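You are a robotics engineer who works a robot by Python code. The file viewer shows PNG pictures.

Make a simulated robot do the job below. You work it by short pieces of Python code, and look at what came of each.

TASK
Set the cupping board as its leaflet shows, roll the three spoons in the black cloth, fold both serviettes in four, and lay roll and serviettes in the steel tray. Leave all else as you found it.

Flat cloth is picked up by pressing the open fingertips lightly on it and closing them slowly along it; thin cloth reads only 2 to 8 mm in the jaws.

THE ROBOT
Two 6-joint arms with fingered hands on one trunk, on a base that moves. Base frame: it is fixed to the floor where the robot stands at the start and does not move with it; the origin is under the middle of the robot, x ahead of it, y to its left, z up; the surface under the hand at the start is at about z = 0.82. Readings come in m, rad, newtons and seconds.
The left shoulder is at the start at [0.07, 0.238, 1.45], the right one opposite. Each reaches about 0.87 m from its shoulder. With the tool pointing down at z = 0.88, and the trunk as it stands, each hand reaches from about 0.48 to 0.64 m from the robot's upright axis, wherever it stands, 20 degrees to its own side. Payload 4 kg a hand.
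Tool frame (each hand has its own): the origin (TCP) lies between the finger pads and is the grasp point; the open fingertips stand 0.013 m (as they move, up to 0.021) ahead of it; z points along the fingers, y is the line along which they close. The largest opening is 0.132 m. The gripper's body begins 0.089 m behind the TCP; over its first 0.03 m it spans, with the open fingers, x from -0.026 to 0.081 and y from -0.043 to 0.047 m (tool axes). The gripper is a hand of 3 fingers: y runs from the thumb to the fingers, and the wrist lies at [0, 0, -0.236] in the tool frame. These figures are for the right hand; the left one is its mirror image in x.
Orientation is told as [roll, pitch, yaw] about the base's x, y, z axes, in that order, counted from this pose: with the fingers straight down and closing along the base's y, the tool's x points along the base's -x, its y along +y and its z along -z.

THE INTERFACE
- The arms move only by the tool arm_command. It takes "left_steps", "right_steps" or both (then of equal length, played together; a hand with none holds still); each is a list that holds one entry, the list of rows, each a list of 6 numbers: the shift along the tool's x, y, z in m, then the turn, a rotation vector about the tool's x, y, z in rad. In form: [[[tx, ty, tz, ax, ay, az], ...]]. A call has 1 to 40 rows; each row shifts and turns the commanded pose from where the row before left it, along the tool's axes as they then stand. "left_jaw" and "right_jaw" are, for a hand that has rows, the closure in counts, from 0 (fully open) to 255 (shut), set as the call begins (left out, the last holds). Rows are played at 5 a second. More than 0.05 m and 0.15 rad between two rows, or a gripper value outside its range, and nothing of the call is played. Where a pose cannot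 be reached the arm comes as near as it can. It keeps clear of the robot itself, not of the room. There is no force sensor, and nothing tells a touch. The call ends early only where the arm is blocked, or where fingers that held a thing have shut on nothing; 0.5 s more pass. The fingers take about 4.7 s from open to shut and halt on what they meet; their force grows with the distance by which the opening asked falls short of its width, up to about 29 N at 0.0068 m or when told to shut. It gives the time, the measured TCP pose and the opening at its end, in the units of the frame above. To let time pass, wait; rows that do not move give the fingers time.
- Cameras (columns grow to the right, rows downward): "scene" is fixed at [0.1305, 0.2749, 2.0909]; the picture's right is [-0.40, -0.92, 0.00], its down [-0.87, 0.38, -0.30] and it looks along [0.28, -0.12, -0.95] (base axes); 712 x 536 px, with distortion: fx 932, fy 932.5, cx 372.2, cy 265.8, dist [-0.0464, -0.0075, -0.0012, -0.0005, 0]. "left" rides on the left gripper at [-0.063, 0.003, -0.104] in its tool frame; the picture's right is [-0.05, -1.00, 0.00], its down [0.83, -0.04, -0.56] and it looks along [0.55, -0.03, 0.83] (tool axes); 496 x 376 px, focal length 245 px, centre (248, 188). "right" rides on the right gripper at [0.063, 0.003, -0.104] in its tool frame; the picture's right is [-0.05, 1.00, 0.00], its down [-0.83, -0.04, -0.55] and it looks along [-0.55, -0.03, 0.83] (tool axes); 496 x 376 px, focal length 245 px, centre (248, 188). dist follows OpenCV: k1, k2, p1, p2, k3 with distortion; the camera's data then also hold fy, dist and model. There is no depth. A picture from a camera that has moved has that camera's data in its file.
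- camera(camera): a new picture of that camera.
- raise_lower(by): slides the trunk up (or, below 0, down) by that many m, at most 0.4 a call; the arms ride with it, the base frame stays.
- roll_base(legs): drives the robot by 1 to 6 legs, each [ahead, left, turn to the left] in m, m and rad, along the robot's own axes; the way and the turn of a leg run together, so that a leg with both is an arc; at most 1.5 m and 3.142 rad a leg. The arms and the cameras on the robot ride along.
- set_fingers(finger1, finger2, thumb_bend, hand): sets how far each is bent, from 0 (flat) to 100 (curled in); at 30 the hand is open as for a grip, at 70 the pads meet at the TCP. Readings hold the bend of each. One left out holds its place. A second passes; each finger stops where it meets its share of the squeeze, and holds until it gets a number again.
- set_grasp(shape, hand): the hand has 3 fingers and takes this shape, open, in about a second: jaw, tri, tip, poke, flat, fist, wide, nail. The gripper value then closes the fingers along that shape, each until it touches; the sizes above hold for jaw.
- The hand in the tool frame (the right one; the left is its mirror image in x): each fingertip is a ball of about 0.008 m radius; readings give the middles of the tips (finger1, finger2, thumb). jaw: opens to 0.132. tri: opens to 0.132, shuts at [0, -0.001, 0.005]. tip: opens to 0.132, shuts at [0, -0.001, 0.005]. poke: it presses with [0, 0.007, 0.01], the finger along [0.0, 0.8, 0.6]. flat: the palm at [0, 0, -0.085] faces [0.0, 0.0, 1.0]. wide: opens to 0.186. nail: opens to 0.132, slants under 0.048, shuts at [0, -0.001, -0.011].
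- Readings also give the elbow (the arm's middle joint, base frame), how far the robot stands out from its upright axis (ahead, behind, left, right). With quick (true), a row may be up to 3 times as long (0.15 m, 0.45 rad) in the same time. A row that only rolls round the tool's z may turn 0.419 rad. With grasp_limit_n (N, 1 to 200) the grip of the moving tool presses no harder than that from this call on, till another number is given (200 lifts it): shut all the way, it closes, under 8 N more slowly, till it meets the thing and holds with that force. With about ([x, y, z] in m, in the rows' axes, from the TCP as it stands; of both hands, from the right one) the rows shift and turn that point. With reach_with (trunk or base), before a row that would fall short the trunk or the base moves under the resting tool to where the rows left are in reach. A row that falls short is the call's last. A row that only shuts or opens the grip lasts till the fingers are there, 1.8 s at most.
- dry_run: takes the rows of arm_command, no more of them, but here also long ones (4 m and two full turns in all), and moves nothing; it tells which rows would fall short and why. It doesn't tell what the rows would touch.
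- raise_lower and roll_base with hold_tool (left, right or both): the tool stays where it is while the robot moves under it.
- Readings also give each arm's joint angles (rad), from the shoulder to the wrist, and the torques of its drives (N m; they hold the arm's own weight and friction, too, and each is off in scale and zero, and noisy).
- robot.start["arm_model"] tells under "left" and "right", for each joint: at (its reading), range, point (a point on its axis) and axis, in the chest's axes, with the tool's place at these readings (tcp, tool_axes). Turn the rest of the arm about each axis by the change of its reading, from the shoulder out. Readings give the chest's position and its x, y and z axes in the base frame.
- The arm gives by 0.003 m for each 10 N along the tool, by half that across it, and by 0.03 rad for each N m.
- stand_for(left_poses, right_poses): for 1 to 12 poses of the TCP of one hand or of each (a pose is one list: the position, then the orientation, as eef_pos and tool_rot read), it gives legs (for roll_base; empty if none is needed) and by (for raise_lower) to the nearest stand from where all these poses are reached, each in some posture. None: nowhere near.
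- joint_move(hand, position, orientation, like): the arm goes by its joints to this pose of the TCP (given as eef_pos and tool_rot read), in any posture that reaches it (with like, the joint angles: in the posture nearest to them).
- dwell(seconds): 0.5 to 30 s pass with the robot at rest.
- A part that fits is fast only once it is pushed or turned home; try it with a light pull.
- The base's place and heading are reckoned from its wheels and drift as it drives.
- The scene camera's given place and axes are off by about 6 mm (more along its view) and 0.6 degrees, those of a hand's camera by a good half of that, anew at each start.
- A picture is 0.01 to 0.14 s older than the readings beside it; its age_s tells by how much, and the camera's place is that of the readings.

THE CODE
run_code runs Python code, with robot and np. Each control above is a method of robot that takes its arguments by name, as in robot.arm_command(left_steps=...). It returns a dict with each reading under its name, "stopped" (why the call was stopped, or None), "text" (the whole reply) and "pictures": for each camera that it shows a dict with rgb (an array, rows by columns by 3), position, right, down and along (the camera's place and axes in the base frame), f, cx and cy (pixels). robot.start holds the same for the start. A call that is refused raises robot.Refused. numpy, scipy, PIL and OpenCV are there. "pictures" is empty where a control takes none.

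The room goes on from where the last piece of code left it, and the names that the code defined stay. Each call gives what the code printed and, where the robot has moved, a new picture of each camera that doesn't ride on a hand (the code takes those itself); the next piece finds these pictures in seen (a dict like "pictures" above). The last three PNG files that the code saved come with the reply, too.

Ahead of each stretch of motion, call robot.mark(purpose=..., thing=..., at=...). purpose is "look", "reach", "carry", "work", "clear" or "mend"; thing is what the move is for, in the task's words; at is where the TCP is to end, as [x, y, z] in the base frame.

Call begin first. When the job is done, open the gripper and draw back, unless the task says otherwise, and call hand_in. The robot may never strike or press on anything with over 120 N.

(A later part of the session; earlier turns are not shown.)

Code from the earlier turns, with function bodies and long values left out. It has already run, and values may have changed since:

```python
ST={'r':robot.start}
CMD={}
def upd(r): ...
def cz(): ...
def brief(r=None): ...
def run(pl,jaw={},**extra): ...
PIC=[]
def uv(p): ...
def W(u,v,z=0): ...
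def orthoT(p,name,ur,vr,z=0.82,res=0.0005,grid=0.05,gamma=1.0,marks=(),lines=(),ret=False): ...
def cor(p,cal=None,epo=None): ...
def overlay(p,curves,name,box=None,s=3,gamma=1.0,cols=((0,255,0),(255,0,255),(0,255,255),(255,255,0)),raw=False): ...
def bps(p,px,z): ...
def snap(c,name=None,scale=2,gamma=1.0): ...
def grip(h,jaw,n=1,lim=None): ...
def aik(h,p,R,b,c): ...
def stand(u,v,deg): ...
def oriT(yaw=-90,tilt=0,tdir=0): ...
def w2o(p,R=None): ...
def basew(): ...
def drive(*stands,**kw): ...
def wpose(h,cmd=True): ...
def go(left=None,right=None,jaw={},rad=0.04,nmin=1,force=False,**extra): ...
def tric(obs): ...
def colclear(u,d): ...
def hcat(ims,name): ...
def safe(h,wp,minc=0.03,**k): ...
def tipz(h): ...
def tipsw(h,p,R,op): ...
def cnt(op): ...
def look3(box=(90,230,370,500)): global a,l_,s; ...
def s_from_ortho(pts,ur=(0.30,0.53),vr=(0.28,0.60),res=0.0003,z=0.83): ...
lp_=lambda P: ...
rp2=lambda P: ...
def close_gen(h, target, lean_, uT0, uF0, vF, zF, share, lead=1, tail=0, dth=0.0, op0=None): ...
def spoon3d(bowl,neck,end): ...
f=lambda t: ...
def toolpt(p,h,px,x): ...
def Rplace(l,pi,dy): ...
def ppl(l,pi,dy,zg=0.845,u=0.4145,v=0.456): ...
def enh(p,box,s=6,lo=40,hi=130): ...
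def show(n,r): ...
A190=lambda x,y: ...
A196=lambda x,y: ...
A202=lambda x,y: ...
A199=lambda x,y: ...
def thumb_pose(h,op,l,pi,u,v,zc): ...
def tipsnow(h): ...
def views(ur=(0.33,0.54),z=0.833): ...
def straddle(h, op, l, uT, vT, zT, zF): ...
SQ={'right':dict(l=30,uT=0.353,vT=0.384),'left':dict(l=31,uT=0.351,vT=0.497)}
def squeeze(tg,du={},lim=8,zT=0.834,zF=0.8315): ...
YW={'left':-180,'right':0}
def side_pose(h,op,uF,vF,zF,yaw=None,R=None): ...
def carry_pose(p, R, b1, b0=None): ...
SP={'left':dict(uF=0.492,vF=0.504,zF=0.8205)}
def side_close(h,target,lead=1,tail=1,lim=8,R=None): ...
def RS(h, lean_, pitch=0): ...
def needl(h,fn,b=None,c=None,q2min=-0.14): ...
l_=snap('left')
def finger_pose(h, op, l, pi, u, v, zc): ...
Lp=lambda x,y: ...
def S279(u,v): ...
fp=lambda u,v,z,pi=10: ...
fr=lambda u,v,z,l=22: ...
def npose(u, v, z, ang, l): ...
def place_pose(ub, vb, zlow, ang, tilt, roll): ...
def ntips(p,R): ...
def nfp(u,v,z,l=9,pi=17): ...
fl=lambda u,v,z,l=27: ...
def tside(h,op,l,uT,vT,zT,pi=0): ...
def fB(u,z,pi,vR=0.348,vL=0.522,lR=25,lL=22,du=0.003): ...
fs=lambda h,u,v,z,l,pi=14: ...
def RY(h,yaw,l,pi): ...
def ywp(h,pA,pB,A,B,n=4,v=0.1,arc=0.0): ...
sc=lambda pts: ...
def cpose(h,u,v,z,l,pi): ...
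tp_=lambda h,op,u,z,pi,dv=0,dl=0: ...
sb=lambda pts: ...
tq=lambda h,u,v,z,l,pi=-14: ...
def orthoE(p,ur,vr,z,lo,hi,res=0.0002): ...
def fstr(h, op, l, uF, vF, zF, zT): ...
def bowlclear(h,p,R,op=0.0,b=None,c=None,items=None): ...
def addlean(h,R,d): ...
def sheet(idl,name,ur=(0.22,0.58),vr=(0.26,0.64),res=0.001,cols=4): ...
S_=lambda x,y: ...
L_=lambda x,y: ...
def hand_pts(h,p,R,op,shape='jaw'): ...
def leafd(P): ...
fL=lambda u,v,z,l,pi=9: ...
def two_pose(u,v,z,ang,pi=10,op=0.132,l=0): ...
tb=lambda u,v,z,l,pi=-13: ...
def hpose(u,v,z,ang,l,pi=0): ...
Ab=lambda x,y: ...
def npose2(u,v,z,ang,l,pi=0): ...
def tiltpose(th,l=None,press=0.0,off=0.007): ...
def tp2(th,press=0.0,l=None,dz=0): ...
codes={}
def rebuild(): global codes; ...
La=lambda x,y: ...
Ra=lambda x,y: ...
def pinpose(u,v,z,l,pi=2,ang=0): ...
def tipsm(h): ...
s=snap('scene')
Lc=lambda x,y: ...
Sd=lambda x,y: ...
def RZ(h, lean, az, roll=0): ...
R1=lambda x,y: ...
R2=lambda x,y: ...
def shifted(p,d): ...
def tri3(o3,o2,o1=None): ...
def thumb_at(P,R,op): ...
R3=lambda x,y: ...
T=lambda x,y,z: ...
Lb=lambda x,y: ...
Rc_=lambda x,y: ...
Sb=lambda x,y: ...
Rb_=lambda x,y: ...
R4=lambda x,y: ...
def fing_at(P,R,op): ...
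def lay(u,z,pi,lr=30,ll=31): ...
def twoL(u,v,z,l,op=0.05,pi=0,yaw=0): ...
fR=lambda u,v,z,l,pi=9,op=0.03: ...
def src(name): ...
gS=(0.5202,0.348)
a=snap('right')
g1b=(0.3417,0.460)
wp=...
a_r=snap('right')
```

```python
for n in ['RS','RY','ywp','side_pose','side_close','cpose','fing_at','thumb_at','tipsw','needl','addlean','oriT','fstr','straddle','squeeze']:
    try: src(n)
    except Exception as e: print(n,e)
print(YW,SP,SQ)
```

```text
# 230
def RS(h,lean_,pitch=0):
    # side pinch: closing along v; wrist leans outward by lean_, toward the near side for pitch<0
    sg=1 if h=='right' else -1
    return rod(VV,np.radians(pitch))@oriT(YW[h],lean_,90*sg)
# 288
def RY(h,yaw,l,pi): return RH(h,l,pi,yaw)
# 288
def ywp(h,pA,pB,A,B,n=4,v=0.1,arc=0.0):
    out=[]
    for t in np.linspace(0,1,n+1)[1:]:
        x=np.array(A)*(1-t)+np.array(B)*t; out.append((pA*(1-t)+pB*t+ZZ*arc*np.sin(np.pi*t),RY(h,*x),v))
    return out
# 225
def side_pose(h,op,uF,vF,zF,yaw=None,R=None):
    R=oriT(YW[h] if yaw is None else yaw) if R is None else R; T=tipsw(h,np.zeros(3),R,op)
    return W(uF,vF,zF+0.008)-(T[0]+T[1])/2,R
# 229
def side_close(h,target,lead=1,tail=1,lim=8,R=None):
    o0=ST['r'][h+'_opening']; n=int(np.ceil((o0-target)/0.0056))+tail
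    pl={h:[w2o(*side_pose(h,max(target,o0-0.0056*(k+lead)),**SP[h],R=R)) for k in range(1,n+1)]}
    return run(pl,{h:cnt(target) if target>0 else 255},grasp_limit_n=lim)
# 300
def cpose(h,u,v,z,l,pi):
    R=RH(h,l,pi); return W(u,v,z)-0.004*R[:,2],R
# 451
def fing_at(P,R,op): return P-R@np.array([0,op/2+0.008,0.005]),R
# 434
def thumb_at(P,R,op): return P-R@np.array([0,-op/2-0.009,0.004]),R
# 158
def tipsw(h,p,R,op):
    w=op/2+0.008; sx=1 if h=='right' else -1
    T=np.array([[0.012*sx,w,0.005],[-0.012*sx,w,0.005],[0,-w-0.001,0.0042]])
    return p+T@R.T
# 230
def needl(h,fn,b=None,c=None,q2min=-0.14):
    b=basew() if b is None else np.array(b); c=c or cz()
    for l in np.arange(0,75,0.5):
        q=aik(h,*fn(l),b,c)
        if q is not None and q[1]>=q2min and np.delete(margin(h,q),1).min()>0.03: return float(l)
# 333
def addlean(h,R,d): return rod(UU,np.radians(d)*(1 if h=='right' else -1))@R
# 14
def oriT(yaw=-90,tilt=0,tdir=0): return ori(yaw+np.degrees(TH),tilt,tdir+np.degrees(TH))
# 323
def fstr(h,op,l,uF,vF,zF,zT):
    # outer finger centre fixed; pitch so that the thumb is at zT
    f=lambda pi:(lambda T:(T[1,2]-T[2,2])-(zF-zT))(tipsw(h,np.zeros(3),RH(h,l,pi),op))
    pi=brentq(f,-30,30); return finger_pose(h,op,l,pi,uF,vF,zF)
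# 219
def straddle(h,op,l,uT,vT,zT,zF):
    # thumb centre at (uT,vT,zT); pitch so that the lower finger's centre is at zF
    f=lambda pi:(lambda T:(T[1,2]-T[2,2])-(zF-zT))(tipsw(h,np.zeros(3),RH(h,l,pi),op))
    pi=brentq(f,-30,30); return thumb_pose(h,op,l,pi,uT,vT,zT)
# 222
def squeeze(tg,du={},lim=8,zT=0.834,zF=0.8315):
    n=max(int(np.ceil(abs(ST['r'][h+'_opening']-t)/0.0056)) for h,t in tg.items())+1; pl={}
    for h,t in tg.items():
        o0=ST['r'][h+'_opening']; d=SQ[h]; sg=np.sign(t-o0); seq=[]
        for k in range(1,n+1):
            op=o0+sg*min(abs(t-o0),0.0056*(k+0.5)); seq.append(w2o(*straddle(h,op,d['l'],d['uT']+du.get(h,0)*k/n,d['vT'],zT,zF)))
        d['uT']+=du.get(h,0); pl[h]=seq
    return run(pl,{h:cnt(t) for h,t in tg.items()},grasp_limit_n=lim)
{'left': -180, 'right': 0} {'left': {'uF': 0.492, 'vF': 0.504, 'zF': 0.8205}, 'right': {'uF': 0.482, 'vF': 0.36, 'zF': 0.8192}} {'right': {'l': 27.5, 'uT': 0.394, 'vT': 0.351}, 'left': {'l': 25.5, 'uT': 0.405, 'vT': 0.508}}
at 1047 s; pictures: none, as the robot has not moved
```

```python
for i in (274,275,276,277,278,283,284,285,286,287): print('####',i); print(codes[i][:1300])
```

```text
#### 274
SP['right']['zF']=0.8192; SP['right']['vF']=0.360
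r=side_close('right',0.0,lead=0,tail=2)
print(tipsnow('right'))
bC=stand(-0.04,0.44,0)
pR,_=wpose('right'); print(uv(pR),pR[2])
for b_ in (stand(-0.04,0.44,0),stand(-0.04,0.43,0),stand(-0.02,0.43,0)):
    print(uv(b_),'R',needl('right',lambda l:(W(0.48,0.35,0.848),RS('right',l,0)),b=b_),'L',needl('left',lambda l:(W(0.49,0.527,0.84),RS('left',l,0)),b=b_),
      'end R',needl('right',lambda l:(W(0.40,0.345,0.845),RS('right',l,-40)),b=b_),'L',needl('left',lambda l:(W(0.40,0.53,0.845),RS('left',l,-40)),b=b_))
look3((90,230,370,500))
#### 275
bC=stand(-0.04,0.43,0)
pH,RHh=W(0.479,0.350,0.848),RS('right',24,0)
p0,R0_=wpose('right')
r=go(right=[(p0+0.006*ZZ,R0_,0.03),(pH,RHh,0.04)],rad=0.004)
print(aik('right',pH,RHh,bC,cz()).round(2))
robot.mark(purpose="reach",thing="black cloth, far flap",at=[float(x) for x in w2o(W(0.49,0.527,0.84))])
r=drive(bC,hold_tool='right')
brief(); print(tipsnow('right'),tipsnow('left'))
look3((90,230,370,500))
#### 276
i0=orthoT(cor(s),None,(0.30,0.52),(0.30,0.58),z=0.831,res=0.0003,grid=0.01,gamma=0.5)
i1=orthoT(cor(l_),None,(0.30,0.52),(0.30,0.58),z=0.831,res=0.0003,grid=0.01,gamma=0.5)
hcat([i0,i1],'a.png')
#### 277
fl=lambda u,v,z,l=27:finger_pose('left',0.0293,l,13,u,v,z)
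print(needl('left',lambda l:fl(0.461,0.481,0.8318,l)),needl('left',lambda l:fl(0.44,0.492,0.8318,l)))
print([np.round([*uv(t),t[2]],3) for t in tipsw('left',*fl(0.44,0.492,0.8318),0.0293)])
wp=[(*fl(0.455,0.481,0.862),0.12),(*fl(0.462,0.4805,0.8325),0.05),(*fl(0.4405,0.492,0.8318),0.025)]
safe('left',wp,op=0.03,rad=0.006)
robot.mark(purpose="work",thing="spoons on the black cloth",at=[float(x) for x in w2o(wp[-1][0])])
r=go(left=wp,rad=0.006)
print(tipsnow('left'))
look3((90,230,370,500))
#### 278
p0,R0_=wpose('left')
robot.mark(purpose="reach",thing="black cloth, far flap",at=[float(x) for x in w2o(W(0.485,0.527,0.835))])
print(needl('left',lambda l:(W(0.482,0.527,0.835),RS('left',l,0))))
wp=[(p0+0.004*UU+0.022*ZZ,R0_,0.05),(W(0.45,0.51,0.885),oriT(-125,21,-90),0.1),(W(0.482,0.528,0.878),RS('left',14,0),0.1)]
safe('left',wp,op=0.04,rad=0.012)
r=go(left=wp,jaw={'left':cnt(0.034)},rad=0.012)
print(tipsnow('left'))
look3((90,230,370,500))
orthoT(cor(l_),'s.png',(0.40,0.53),(0.44,0.60),z=0.822,res=0.00016,grid=0.01,gamma=0.5)
#### 283
print(inspect.getsource(curve_tri))
hcat([overlay(l_,[],None,box=(20,60,340,200),s=4.5,gamma=0.45)],'a.png'); overlay(a,[],'b.png',box=(150,60,470,200),s=4.5,gamma=0.45)
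orthoT(cor(s),'s.png',(0.30,0.50),(0.29,0.60),z=0.855,res=0.00025,grid=0.01,gamma=0.5)
#### 284
k=fB(0.402,0.857,-50,vR=0.346,vL=0.525,lR=26,lL=23)
for h in k:
    p,R=k[h]; sx=1 if h=='right' else -1
    c=[p+R@np.array([sx*0.081,y,z]) for y in (-0.013,0.016) for z in (-0.089,-0.119)]
    print(h,[np.round([*uv(x),x[2]],3) for x in c])
safe('right',[(*k['right'],0.02)],op=0.01); safe('left',[(*k['left'],0.02)],op=0.01)
r=go(left=[(*k['left'],0.02)],right=[(*k['right'],0.02)])
print(tipsnow('left'),tipsnow('right'))
look3((90,230,370,500))
#### 285
orthoT(cor(s),'s.png',(0.30,0.48),(0.29,0.60),z=0.835,res=0.00025,grid=0.01,gamma=0.5)
overlay(l_,[],'a.png',box=(0,0,400,200),s=3.8,gamma=0.45); overlay(a,[],'b.png',box=(96,0,496,200),s=3.8,gamma=0.45)
#### 286
k=fB(0.392,0.858,-50,vR=0.344,vL=0.527,lR=26,lL=23)
robot.mark(purpose="clear",thing="black cloth, far flap",at=[float(x) for x in w2o(k['right'][0])])
r=go(left=[(*k['left'],0.012)],right=[(*k['right'],0.012)],jaw={'left':cnt(0.024),'right':cnt(0.024)},nmin=6)
look3((90,230,370,500))
#### 287
OPS=0.03
fs=lambda h,u,v,z,l,pi=14:finger_pose(h,OPS,l,pi,u,v,z)
for h,v in (('right',0.355),('left',0.505)):
    print(h,[needl(h,lambda l:fs(h,u,v,z,l,pi)) for u,z,pi in ((0.465,0.83,14),(0.37,0.85,14),(0.37,0.85,5))])
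LS={'right':24,'left':23}
wp={}
for h,v in (('right',0.355),('left',0.505)):
    p0,R0_=wpose(h); p2,R2=fs(h,0.462,v,0.872,LS[h])
    wp[h]=[(p0+0.028*ZZ-0.004*UU,RS(h,25,-42),0.08),(p2,R2,0.1)]
    safe(h,wp[h],op=0.03,rad=0.02)
robot.mark(purpose="mend",thing="black cloth, far flap",at=[float(x) for x in w2o(fs('right',0.46,0.355,0.83,24)[0])])
r=go(left=wp['left'],right=wp['right'],jaw={'left':cnt(OPS),'right':cnt(OPS)},rad=0.02)
look3((90,230,370,500))
at 1047 s; pictures: none, as the robot has not moved
```

```python
i0=overlay(PIC[693],[],None,box=(0,20,130,160),s=6,gamma=0.45)
i1=overlay(PIC[699],[],None,box=(235,295,295,355),s=14,gamma=0.45)
hcat([i0,i1],'a.png')
orthoT(cor(PIC[699]),'s.png',(0.20,0.48),(0.28,0.64),z=0.823,res=0.0003,grid=0.01,gamma=0.45)
print([k for k in PIC if k>=670])
```

```text
Traceback (most recent call last):
  File "code487", line 5, in <module>
    print([k for k in PIC if k>=670])
                             ^^^^^^
TypeError: '>=' not supported between instances of 'dict' and 'int'
at 1047 s; pictures: a.png, s.png
```

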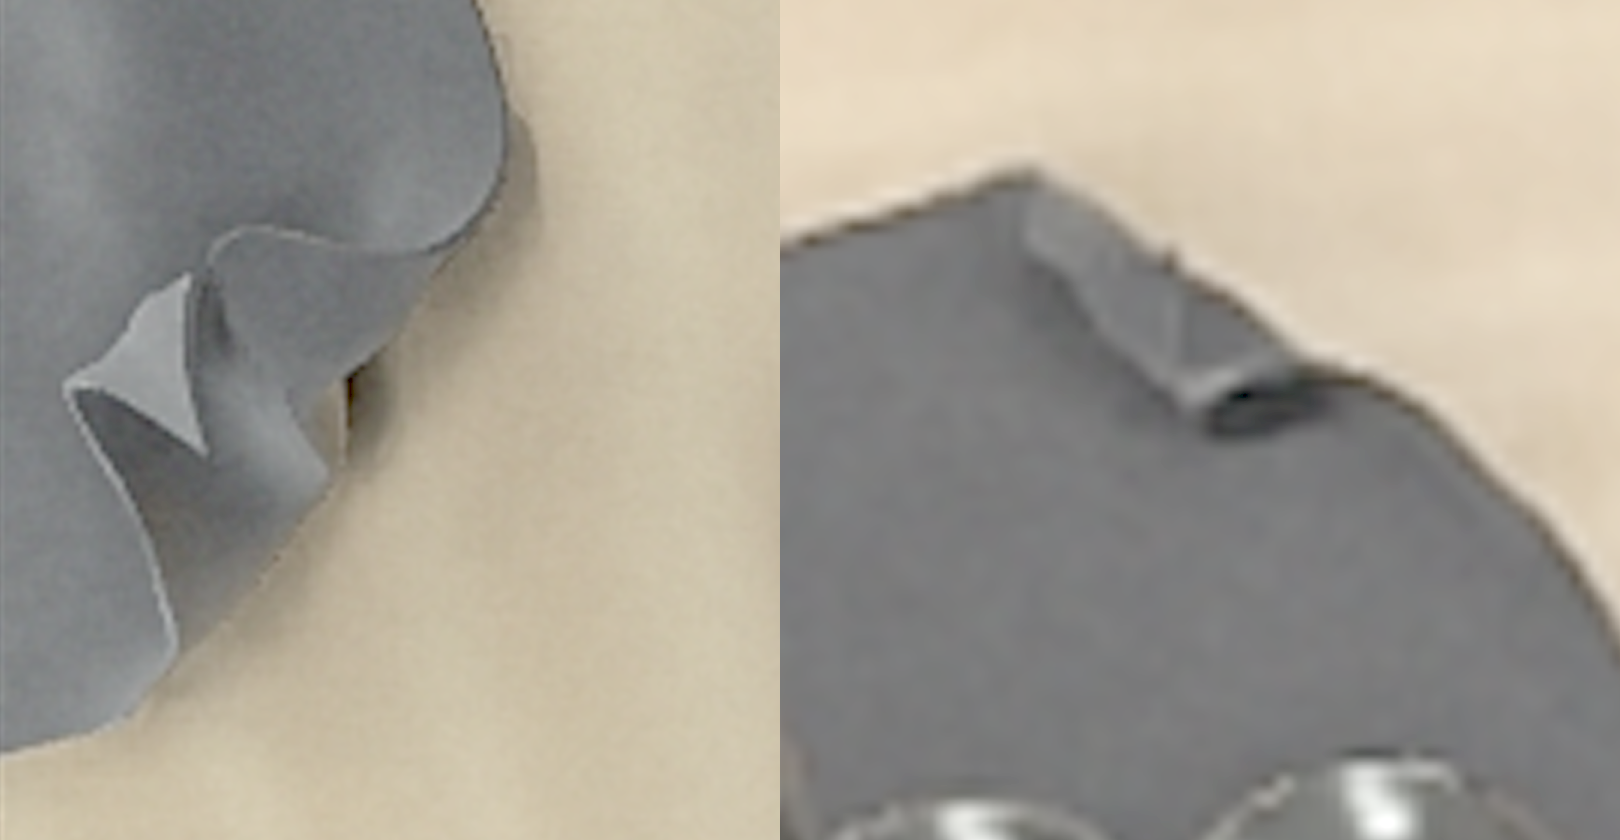

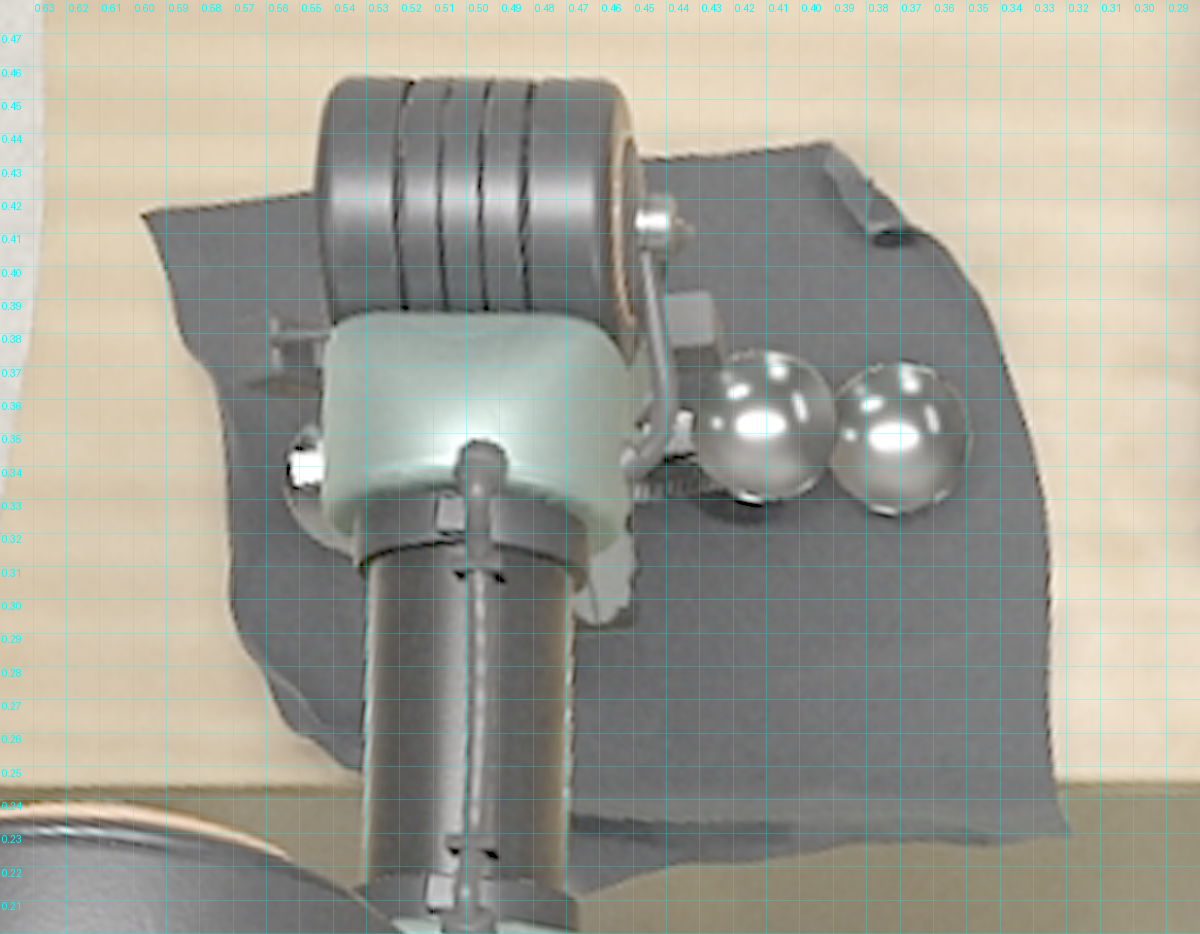

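```python
src('tric'); src('show'); src('La'); src('Sb'); src('drive'); src('stand'); src('cor')
for bv in (0.39,0.40,0.41,0.42):
    b_=stand(-0.03,bv,0)
    print(bv,'L side',needl('left',lambda l:(W(0.404,0.585,0.833),RS('left',l,0)),b=b_),'L end',needl('left',lambda l:(W(0.315,0.565,0.845),RS('left',l,-45)),b=b_),
      'R',needl('right',lambda l:cpose('right',0.413,0.382,0.845,l,0),b=b_),'R end',needl('right',lambda l:cpose('right',0.325,0.345,0.845,l,-30),b=b_))
```

```text
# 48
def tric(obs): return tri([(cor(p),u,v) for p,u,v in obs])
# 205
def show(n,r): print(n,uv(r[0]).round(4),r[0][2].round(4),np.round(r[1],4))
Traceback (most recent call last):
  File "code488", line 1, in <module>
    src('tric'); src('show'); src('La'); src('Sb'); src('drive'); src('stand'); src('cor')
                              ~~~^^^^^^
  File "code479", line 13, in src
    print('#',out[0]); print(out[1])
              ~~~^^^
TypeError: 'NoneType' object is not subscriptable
at 1047 s; pictures: none, as the robot has not moved
```

```python
for n in ('drive','stand','cor','bps','overlay'):
    try: src(n)
    except Exception as e: print(n,e)
pa=lambda x,y:(PIC[693],x/6,20+y/6); ps=lambda x,y:(PIC[699],235+(x-780)/14,295+y/14)
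for A in ((65,385),(190,272),(205,455),(240,228)):
    for B in ((1185,405),(1172,252),(1030,240),(1280,355)):
        show(str(A)+str(B),tric([pa(*A),ps(*B)]))
for bv in (0.39,0.40,0.41,0.42):
    b_=stand(-0.03,bv,0)
    print(bv,'L side',needl('left',lambda l:(W(0.404,0.585,0.833),RS('left',l,0)),b=b_),'L end',needl('left',lambda l:(W(0.315,0.565,0.845),RS('left',l,-45)),b=b_),
      'R',needl('right',lambda l:cpose('right',0.413,0.382,0.845,l,0),b=b_),'R end',needl('right',lambda l:cpose('right',0.325,0.345,0.845,l,-30),b=b_))
```

```text
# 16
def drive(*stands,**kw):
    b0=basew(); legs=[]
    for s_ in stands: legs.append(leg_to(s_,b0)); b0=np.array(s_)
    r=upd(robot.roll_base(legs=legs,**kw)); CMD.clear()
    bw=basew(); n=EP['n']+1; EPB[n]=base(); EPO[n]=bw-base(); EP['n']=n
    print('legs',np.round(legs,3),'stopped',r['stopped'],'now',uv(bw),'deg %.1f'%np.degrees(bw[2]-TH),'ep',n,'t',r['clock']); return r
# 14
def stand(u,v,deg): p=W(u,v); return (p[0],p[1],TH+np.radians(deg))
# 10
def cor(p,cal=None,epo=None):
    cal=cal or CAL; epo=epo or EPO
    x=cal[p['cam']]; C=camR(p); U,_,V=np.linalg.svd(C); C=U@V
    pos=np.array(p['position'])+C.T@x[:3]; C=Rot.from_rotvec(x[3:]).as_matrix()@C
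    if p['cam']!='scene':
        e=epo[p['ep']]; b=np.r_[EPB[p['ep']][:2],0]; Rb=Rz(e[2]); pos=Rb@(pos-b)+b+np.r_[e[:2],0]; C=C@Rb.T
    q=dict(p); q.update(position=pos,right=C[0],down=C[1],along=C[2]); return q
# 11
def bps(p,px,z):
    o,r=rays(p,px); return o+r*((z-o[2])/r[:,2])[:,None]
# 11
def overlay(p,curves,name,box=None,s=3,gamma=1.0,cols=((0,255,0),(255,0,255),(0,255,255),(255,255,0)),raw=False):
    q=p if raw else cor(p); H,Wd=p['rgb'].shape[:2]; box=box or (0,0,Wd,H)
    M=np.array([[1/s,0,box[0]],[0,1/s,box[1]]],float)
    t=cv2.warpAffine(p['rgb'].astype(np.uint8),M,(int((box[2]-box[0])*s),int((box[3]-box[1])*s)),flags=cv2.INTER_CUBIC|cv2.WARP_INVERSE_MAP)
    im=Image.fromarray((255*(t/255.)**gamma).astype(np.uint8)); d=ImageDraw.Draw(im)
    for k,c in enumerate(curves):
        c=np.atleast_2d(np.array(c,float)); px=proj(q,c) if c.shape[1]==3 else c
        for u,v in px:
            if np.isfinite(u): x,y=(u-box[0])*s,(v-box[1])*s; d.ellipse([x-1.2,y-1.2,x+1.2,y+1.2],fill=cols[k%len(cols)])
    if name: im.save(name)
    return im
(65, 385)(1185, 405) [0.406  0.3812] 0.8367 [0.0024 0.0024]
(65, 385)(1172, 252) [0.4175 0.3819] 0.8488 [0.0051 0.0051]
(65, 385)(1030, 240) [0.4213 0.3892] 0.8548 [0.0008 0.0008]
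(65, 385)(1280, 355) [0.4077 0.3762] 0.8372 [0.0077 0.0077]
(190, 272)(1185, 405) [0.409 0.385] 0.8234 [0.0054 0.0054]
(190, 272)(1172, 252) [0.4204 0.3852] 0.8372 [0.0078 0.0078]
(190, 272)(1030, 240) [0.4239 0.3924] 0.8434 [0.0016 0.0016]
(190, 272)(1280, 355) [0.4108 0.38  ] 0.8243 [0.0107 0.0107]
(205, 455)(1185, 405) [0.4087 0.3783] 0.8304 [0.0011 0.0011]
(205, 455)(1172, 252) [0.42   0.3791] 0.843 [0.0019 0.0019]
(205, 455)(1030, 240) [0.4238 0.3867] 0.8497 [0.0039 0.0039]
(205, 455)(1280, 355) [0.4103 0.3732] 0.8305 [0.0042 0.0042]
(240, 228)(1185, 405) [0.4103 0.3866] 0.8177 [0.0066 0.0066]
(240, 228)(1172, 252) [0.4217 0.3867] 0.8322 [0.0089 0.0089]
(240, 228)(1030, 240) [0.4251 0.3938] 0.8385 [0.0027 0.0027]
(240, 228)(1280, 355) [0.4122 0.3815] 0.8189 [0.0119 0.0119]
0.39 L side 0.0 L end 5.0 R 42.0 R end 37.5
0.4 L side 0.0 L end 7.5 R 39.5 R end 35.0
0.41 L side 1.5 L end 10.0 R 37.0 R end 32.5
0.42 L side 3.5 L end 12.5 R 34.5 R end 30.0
at 1047 s; pictures: none, as the robot has not moved
```

```python
bC=stand(-0.03,0.40,0); b0=uv(basew()); du,dv=b0[0]+0.03,b0[1]-0.40
pRh,RRh=cpose('right',0.412,0.372,0.895,43,0)
pLh=W(0.404+du,0.585+dv,0.895)
wr=[(pRh,RRh,0.08)]
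wl=ywp('left',wpose('left')[0],pLh,(-90,28,0),(-180,0,0),n=3,v=0.1)
safe('right',wr,op=0.132,rad=0.02); safe('left',wl,op=0.04,rad=0.02)
print(aik('right',pRh,RRh,np.array(bC),cz()).round(2), bowlclear('right',pRh,RRh,0.06), colclear(-0.03,0))
robot.mark(purpose='reach',thing='black cloth, far corners',at=[float(x) for x in w2o(W(0.415,0.383,0.842))])
r=upd(robot.set_grasp(shape='jaw',hand='right')); CMD.pop('right',None)
go(left=wl,right=wr,jaw={'right':cnt(0.05),'left':cnt(0.04)},rad=0.02,nmin=15,grasp_limit_n=8)
drive(bC,hold_tool='right'); brief()
look3()
```

```text
right rows 7 margin 0.45 leaflet (0.1, 'f1', [0.412, 0.369])
left rows 15 margin 0.02 leaflet (0.219, 'f1', [0.454, 0.877])
[ 0.1  -0.11  0.    1.33  0.65 -1.45 -0.08] (0.043, 'hand') 0.33099999999999996
  left at [0.6025 0.8011 0.895 ] err mm [ 0.1 -0.2  0. ] deg 0.18 open 0.0405 bend [58.0, 58.0, 58.0] cz 1.4559
  right at [0.475  0.3055 0.8971] err mm [ 0.  -0.6 -0.8] deg 0.14 open 0.0502 bend [55.0, 55.0, 55.0] cz 1.4559
legs [[-0.053 -0.294 -0.002]] stopped None now [-0.0291  0.3996] deg 0.1 ep 31 t 1058.6
t 1058.6 stopped None base [0.0447, 0.4082, -0.163] cz 1.4559 out [0.51, 0.27, 0.3, 0.3]
  left [0.5009, 0.5206, 0.8947] [-0.002, -0.002, 2.981] open 0.0405 bend [58.0, 58.0, 58.0] q [0.054, -0.154, 0.0, 1.581, -0.154, -1.635, -1.574]
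  right [0.4759, 0.3073, 0.8976] [0.002, 0.751, -1.731] open 0.0502 bend [55.0, 55.0, 55.0] q [0.106, -0.11, 0.0, 1.332, 0.648, -1.454, -0.073]
pic right 704
pic left 705
pic scene 706
at 1059 s; pictures: scene, a.png, s.png
```

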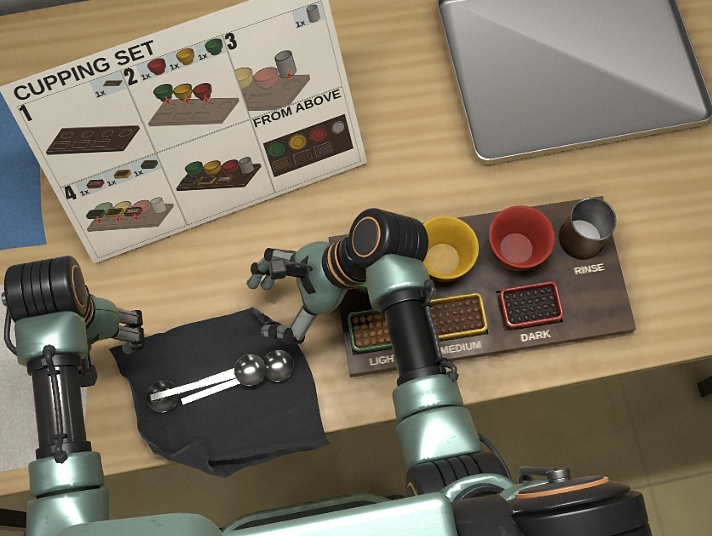

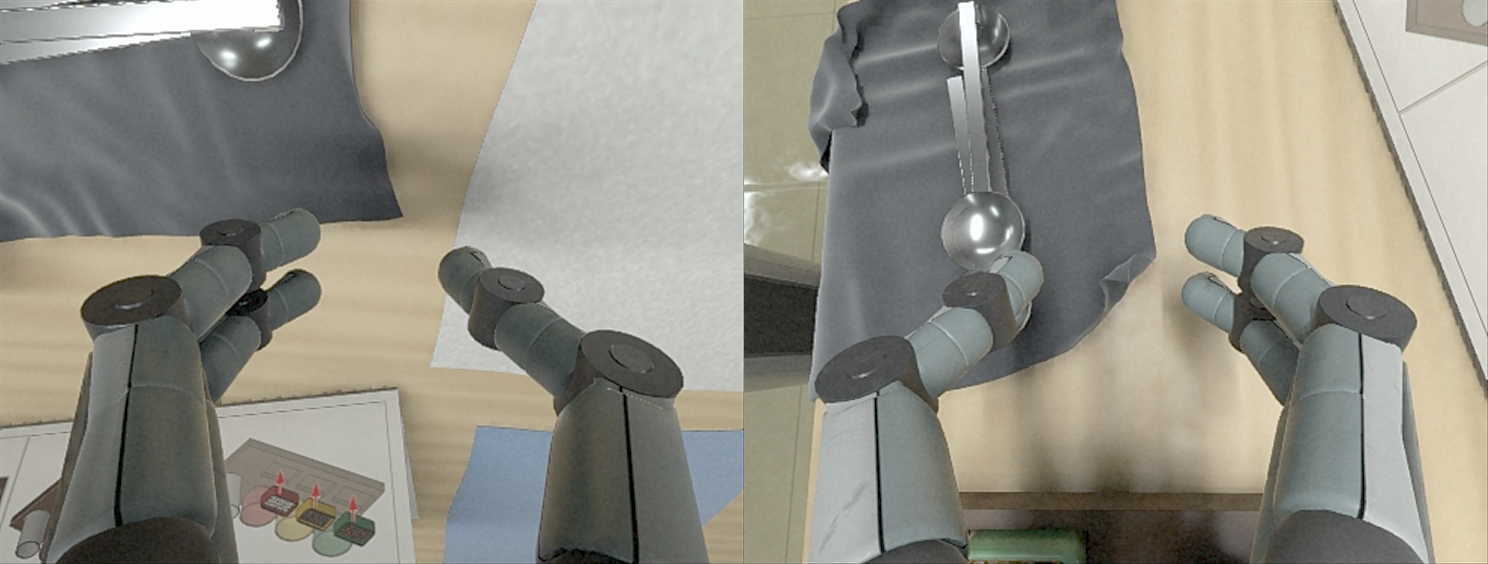

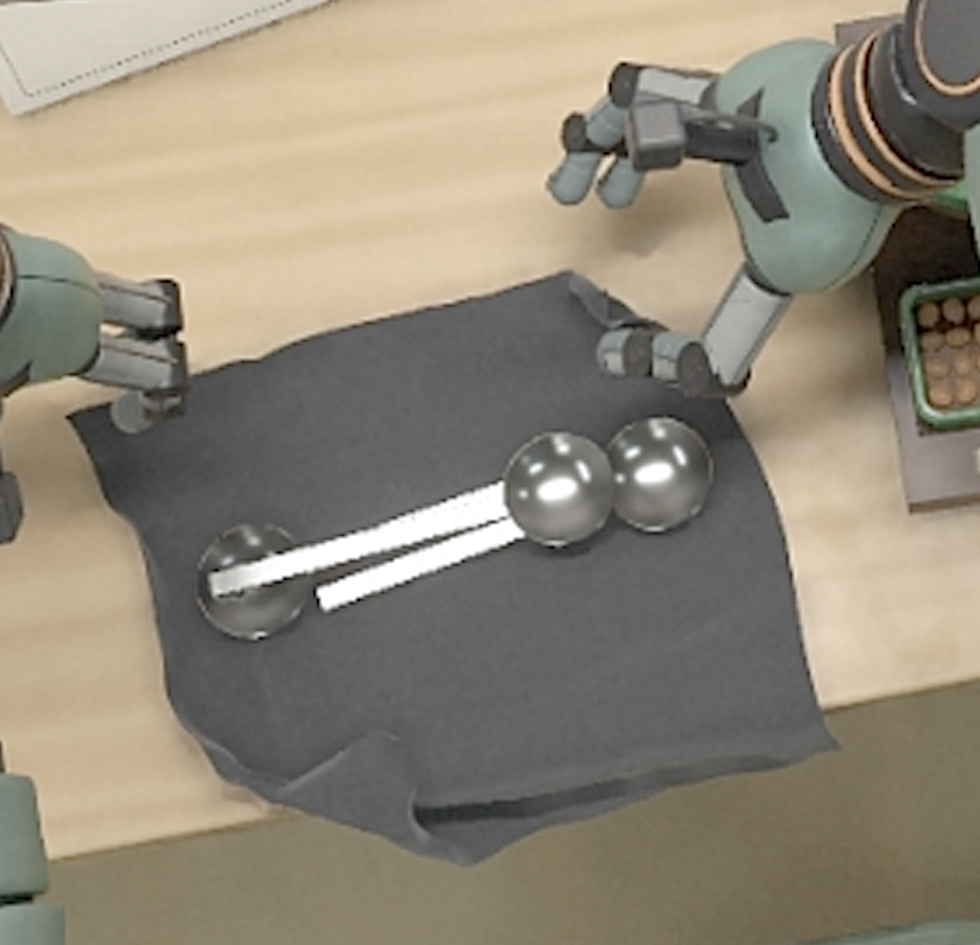

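```python
def P_(o,z): 
    p,x,y=o; return uv(bps(cor(p),np.array([[x,y]]),z)[0]).round(4)
print('FL corner: left cam',P_(La(403,216),0.8205),'scene',P_(Sb(66,415),0.8205))
print('s3 bowl: left',P_(La(250,28),0.8305),'right',P_(Ra(973,38),0.8305),'scene',P_(Sb(250,581),0.8305))
print('s1 bowl: right',P_(Ra(983,231),0.840),'scene',P_(Sb(557,490),0.840))
print('far edge end: right',P_(Ra(1156,258),0.823),'scene',P_(Sb(570,270),0.823))
print('wFR: left',P_(La(431,367),0.8205))
i0=overlay(a,[],None,box=(220,150,290,230),s=11,gamma=0.45)
i1=overlay(PIC[699],[],None,box=(235,295,295,355),s=14,gamma=0.45)
hcat([i0,i1],'a.png')
orthoT(cor(l_),'b.png',(0.33,0.45),(0.50,0.65),z=0.8205,res=0.00016,grid=0.01,gamma=0.5)
```

```text
FL corner: left cam [0.434  0.5632] scene [0.4207 0.5916]
s3 bowl: left [0.3553 0.5028] right [0.3532 0.5094] scene [0.3389 0.5261]
s1 bowl: right [0.3597 0.3828] scene [0.3498 0.4027]
far edge end: right [0.4512 0.3634] scene [0.4413 0.3852]
wFR: left [0.5425 0.5865]
at 1059 s; pictures: a.png, b.png
```

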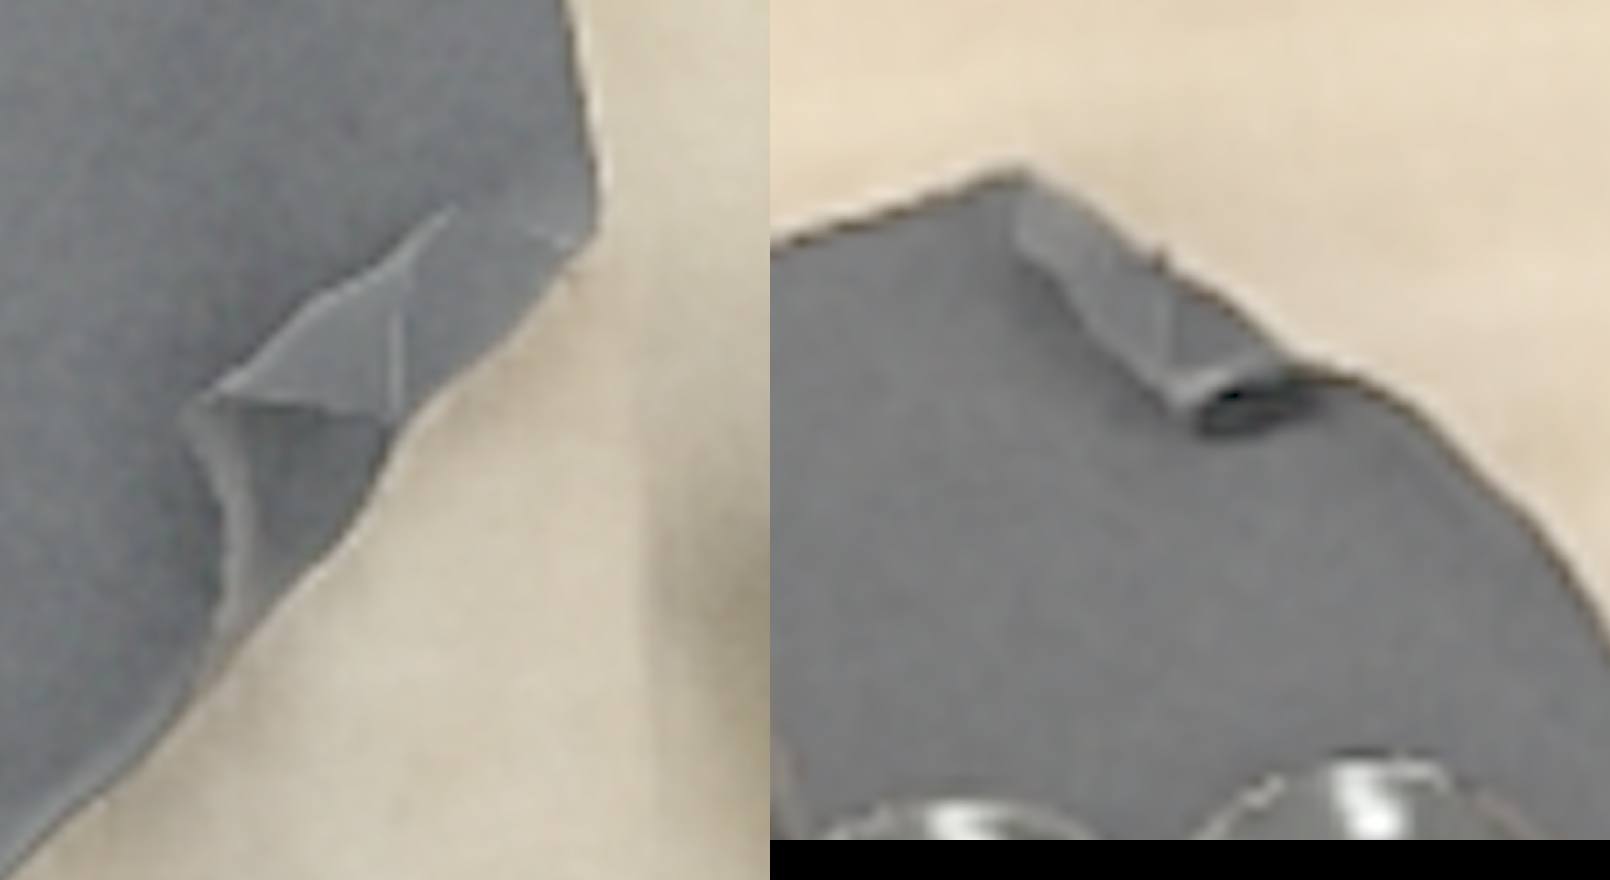

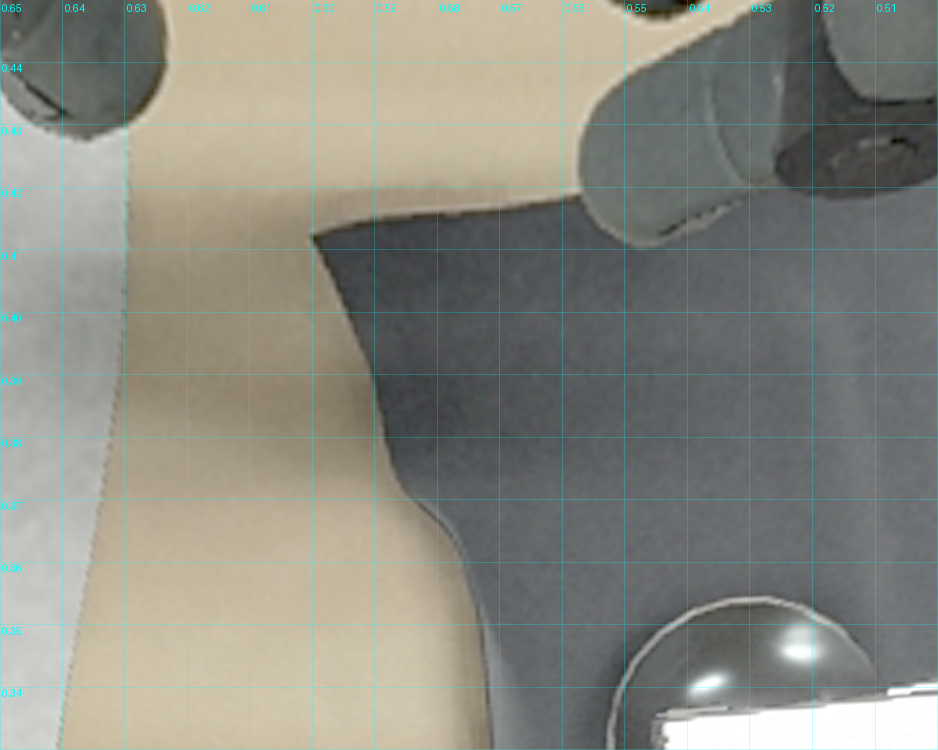

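```python
def P_(o,z): 
    p,x,y=o; return uv(bps(p,np.array([[x,y]]),z)[0]).round(4)
print('FL corner: left cam',P_(La(403,216),0.8205),'scene',P_(Sb(66,415),0.8205))
print('s3 bowl: left',P_(La(250,28),0.8305),'right',P_(Ra(973,38),0.8305),'scene',P_(Sb(250,581),0.8305))
print('s1 bowl: right',P_(Ra(983,231),0.840),'scene',P_(Sb(557,490),0.840))
print('far edge end: right',P_(Ra(1156,258),0.823),'scene',P_(Sb(570,270),0.823))
print('wFR: left',P_(La(431,367),0.8205))
pb=lambda x,y:(a,220+x/11,150+y/11)
show('top',tric([pa(65,385),pb(205,402)])); show('tip',tric([pa(205,455),pb(395,420)])); show('c',tric([pa(190,272),pb(410,255)])); show('hump',tric([pa(240,228),pb(450,208)]))
show('top s',tric([pa(65,385),ps(1185,405)])); show('top s2',tric([pb(205,402),ps(1185,405)]))
```

```text
FL corner: left cam [0.4123 0.6004] scene [0.4167 0.5981]
s3 bowl: left [0.3362 0.5348] right [0.3315 0.5317] scene [0.3348 0.5323]
s1 bowl: right [0.3446 0.4084] scene [0.3458 0.4086]
far edge end: right [0.4346 0.3943] scene [0.4373 0.3913]
wFR: left [0.5209 0.6304]
top [0.4047 0.3822] 0.8353 [0.0012 0.0012]
tip [0.418  0.3794] 0.8406 [0.001 0.001]
c [0.4195 0.3918] 0.8373 [0.0012 0.0012]
hump [0.4226 0.3952] 0.8354 [0.0008 0.0008]
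top s [0.406  0.3812] 0.8367 [0.0024 0.0024]
top s2 [0.4055 0.3793] 0.842 [0.0008 0.0008]
at 1059 s; pictures: none, as the robot has not moved
```

```python
def spose(h,op,uF,vF,zF,yaw,l):
    sg=1 if h=='right' else -1
    return side_pose(h,op,uF,vF,zF,R=oriT(yaw,l,90*sg))
for op in (0.04,0.03,0.02,0.01,0.0):
    print(op,needl('left',lambda l:spose('left',op,0.4085,0.556,0.8205,-172,l),q2min=-0.16), [np.round([*uv(t),t[2]],4).tolist() for t in tipsw('left',*spose('left',op,0.4085,0.556,0.8205,-172,0),op)][2])
print(needl('right',lambda l:cpose('right',0.413,0.385,0.837,l,0),q2min=-0.15))
print([np.round([*uv(t),t[2]],4).tolist() for t in tipsw('right',*cpose('right',0.413,0.385,0.837,40,0),0.05)], bowlclear('right',*cpose('right',0.413,0.385,0.837,40,0),0.05))
```

```text
0.04 0.0 [0.4006, 0.6124, 0.8293]
0.03 0.0 [0.402, 0.6025, 0.8293]
0.02 0.0 [0.4034, 0.5926, 0.8293]
0.01 0.5 [0.4047, 0.5827, 0.8293]
0.0 2.0 [0.4061, 0.5728, 0.8293]
38.5
[[0.446, 0.3948, 0.8439], [0.446, 0.3765, 0.8285], [0.379, 0.3851, 0.8368]] (0.015, 'hand')
at 1059 s; pictures: none, as the robot has not moved
```

```python
wl=[(*spose('left',0.038,0.4085,0.556,0.832,-172,0),0.08),(*spose('left',0.038,0.4085,0.556,0.8207,-172,0),0.02)]
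wr=[(*cpose('right',0.414,0.384,0.85,39.5,0),0.07),(*cpose('right',0.414,0.385,0.8368,39.5,0),0.02)]
go(left=wl,right=wr,jaw={'left':cnt(0.037),'right':cnt(0.042)},rad=0.005,grasp_limit_n=8)
look3(); print(tipsm('left'),tipsm('right'))
```

```text
left at [0.5032 0.5185 0.8351] err mm [0.5 0.6 1.4] deg 0.20 open 0.0372 bend [59.0, 59.0, 59.0] cz 1.456
  right at [0.4792 0.3194 0.8411] err mm [0.1 0.6 1.2] deg 0.35 open 0.0427 bend [57.0, 58.0, 57.0] cz 1.456
pic right 707
pic left 708
pic scene 709
[(0.3968, 0.5564, 0.8301), (0.4209, 0.5591, 0.8293), (0.4015, 0.61, 0.8314)] [(0.4429, 0.3956, 0.8445), (0.4434, 0.3771, 0.8293), (0.3837, 0.3848, 0.8376)]
at 1060 s; pictures: scene, a.png, s.png
```

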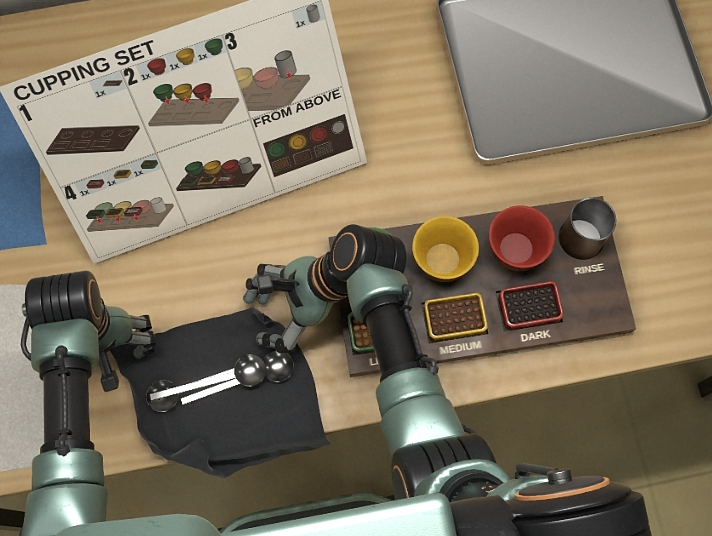

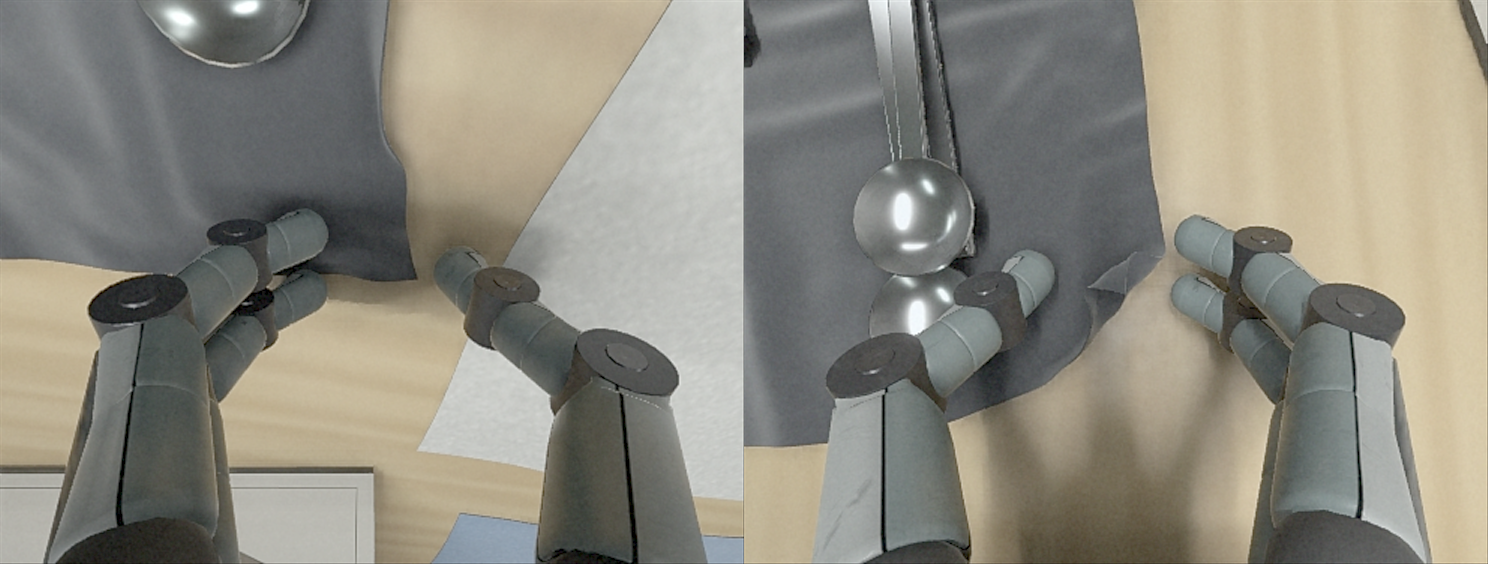

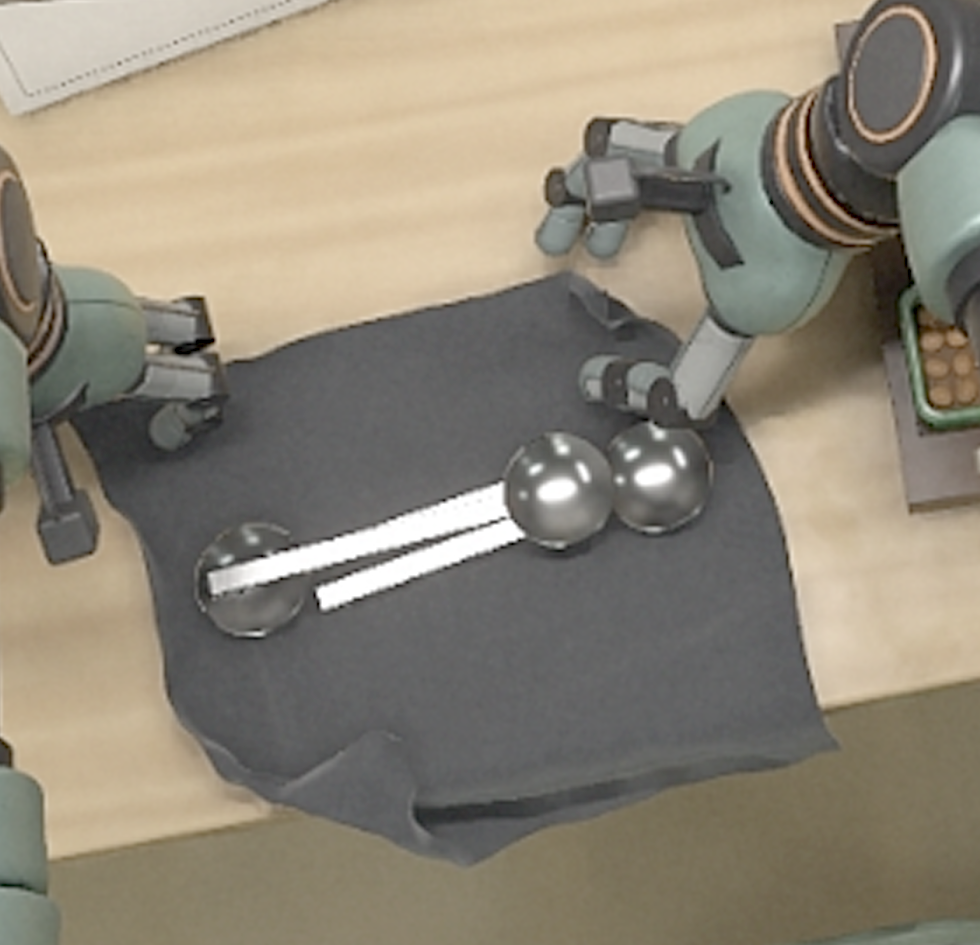

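```python
robot.mark(purpose='work',thing='black cloth, far flap',at=[float(x) for x in w2o(W(0.407,0.565,0.833))])
o0=ST['r']['left_opening']; tg=0.016; n=int(np.ceil((o0-tg)/0.0056))+1
pl={'left':[w2o(*spose('left',max(tg,o0-0.0056*(k+1)),0.408,0.556,0.8200,-172,0.5)) for k in range(1,n+1)],
    'right':[w2o(*cpose('right',0.414,0.385,0.8365,39.5,0))]*n}
run(pl,{'left':cnt(tg),'right':cnt(0.018)},grasp_limit_n=8)
look3(); print(tipsm('left'),tipsm('right'))
```

```text
left at [0.5017 0.5072 0.834 ] err mm [-0.3  0.1  1.1] deg 0.26 open 0.0119 bend [68.0, 68.0, 67.0] cz 1.456
  right at [0.479  0.3187 0.8405] err mm [-0.1 -0.1  0.9] deg 0.35 open 0.0154 bend [65.0, 67.0, 66.0] cz 1.456
pic right 710
pic left 711
pic scene 712
[(0.3951, 0.5584, 0.8305), (0.4189, 0.562, 0.8298), (0.4034, 0.5832, 0.8308)] [(0.4293, 0.3954, 0.8443), (0.4272, 0.3762, 0.8302), (0.3977, 0.385, 0.8373)]
at 1063 s; pictures: scene, a.png, s.png
```

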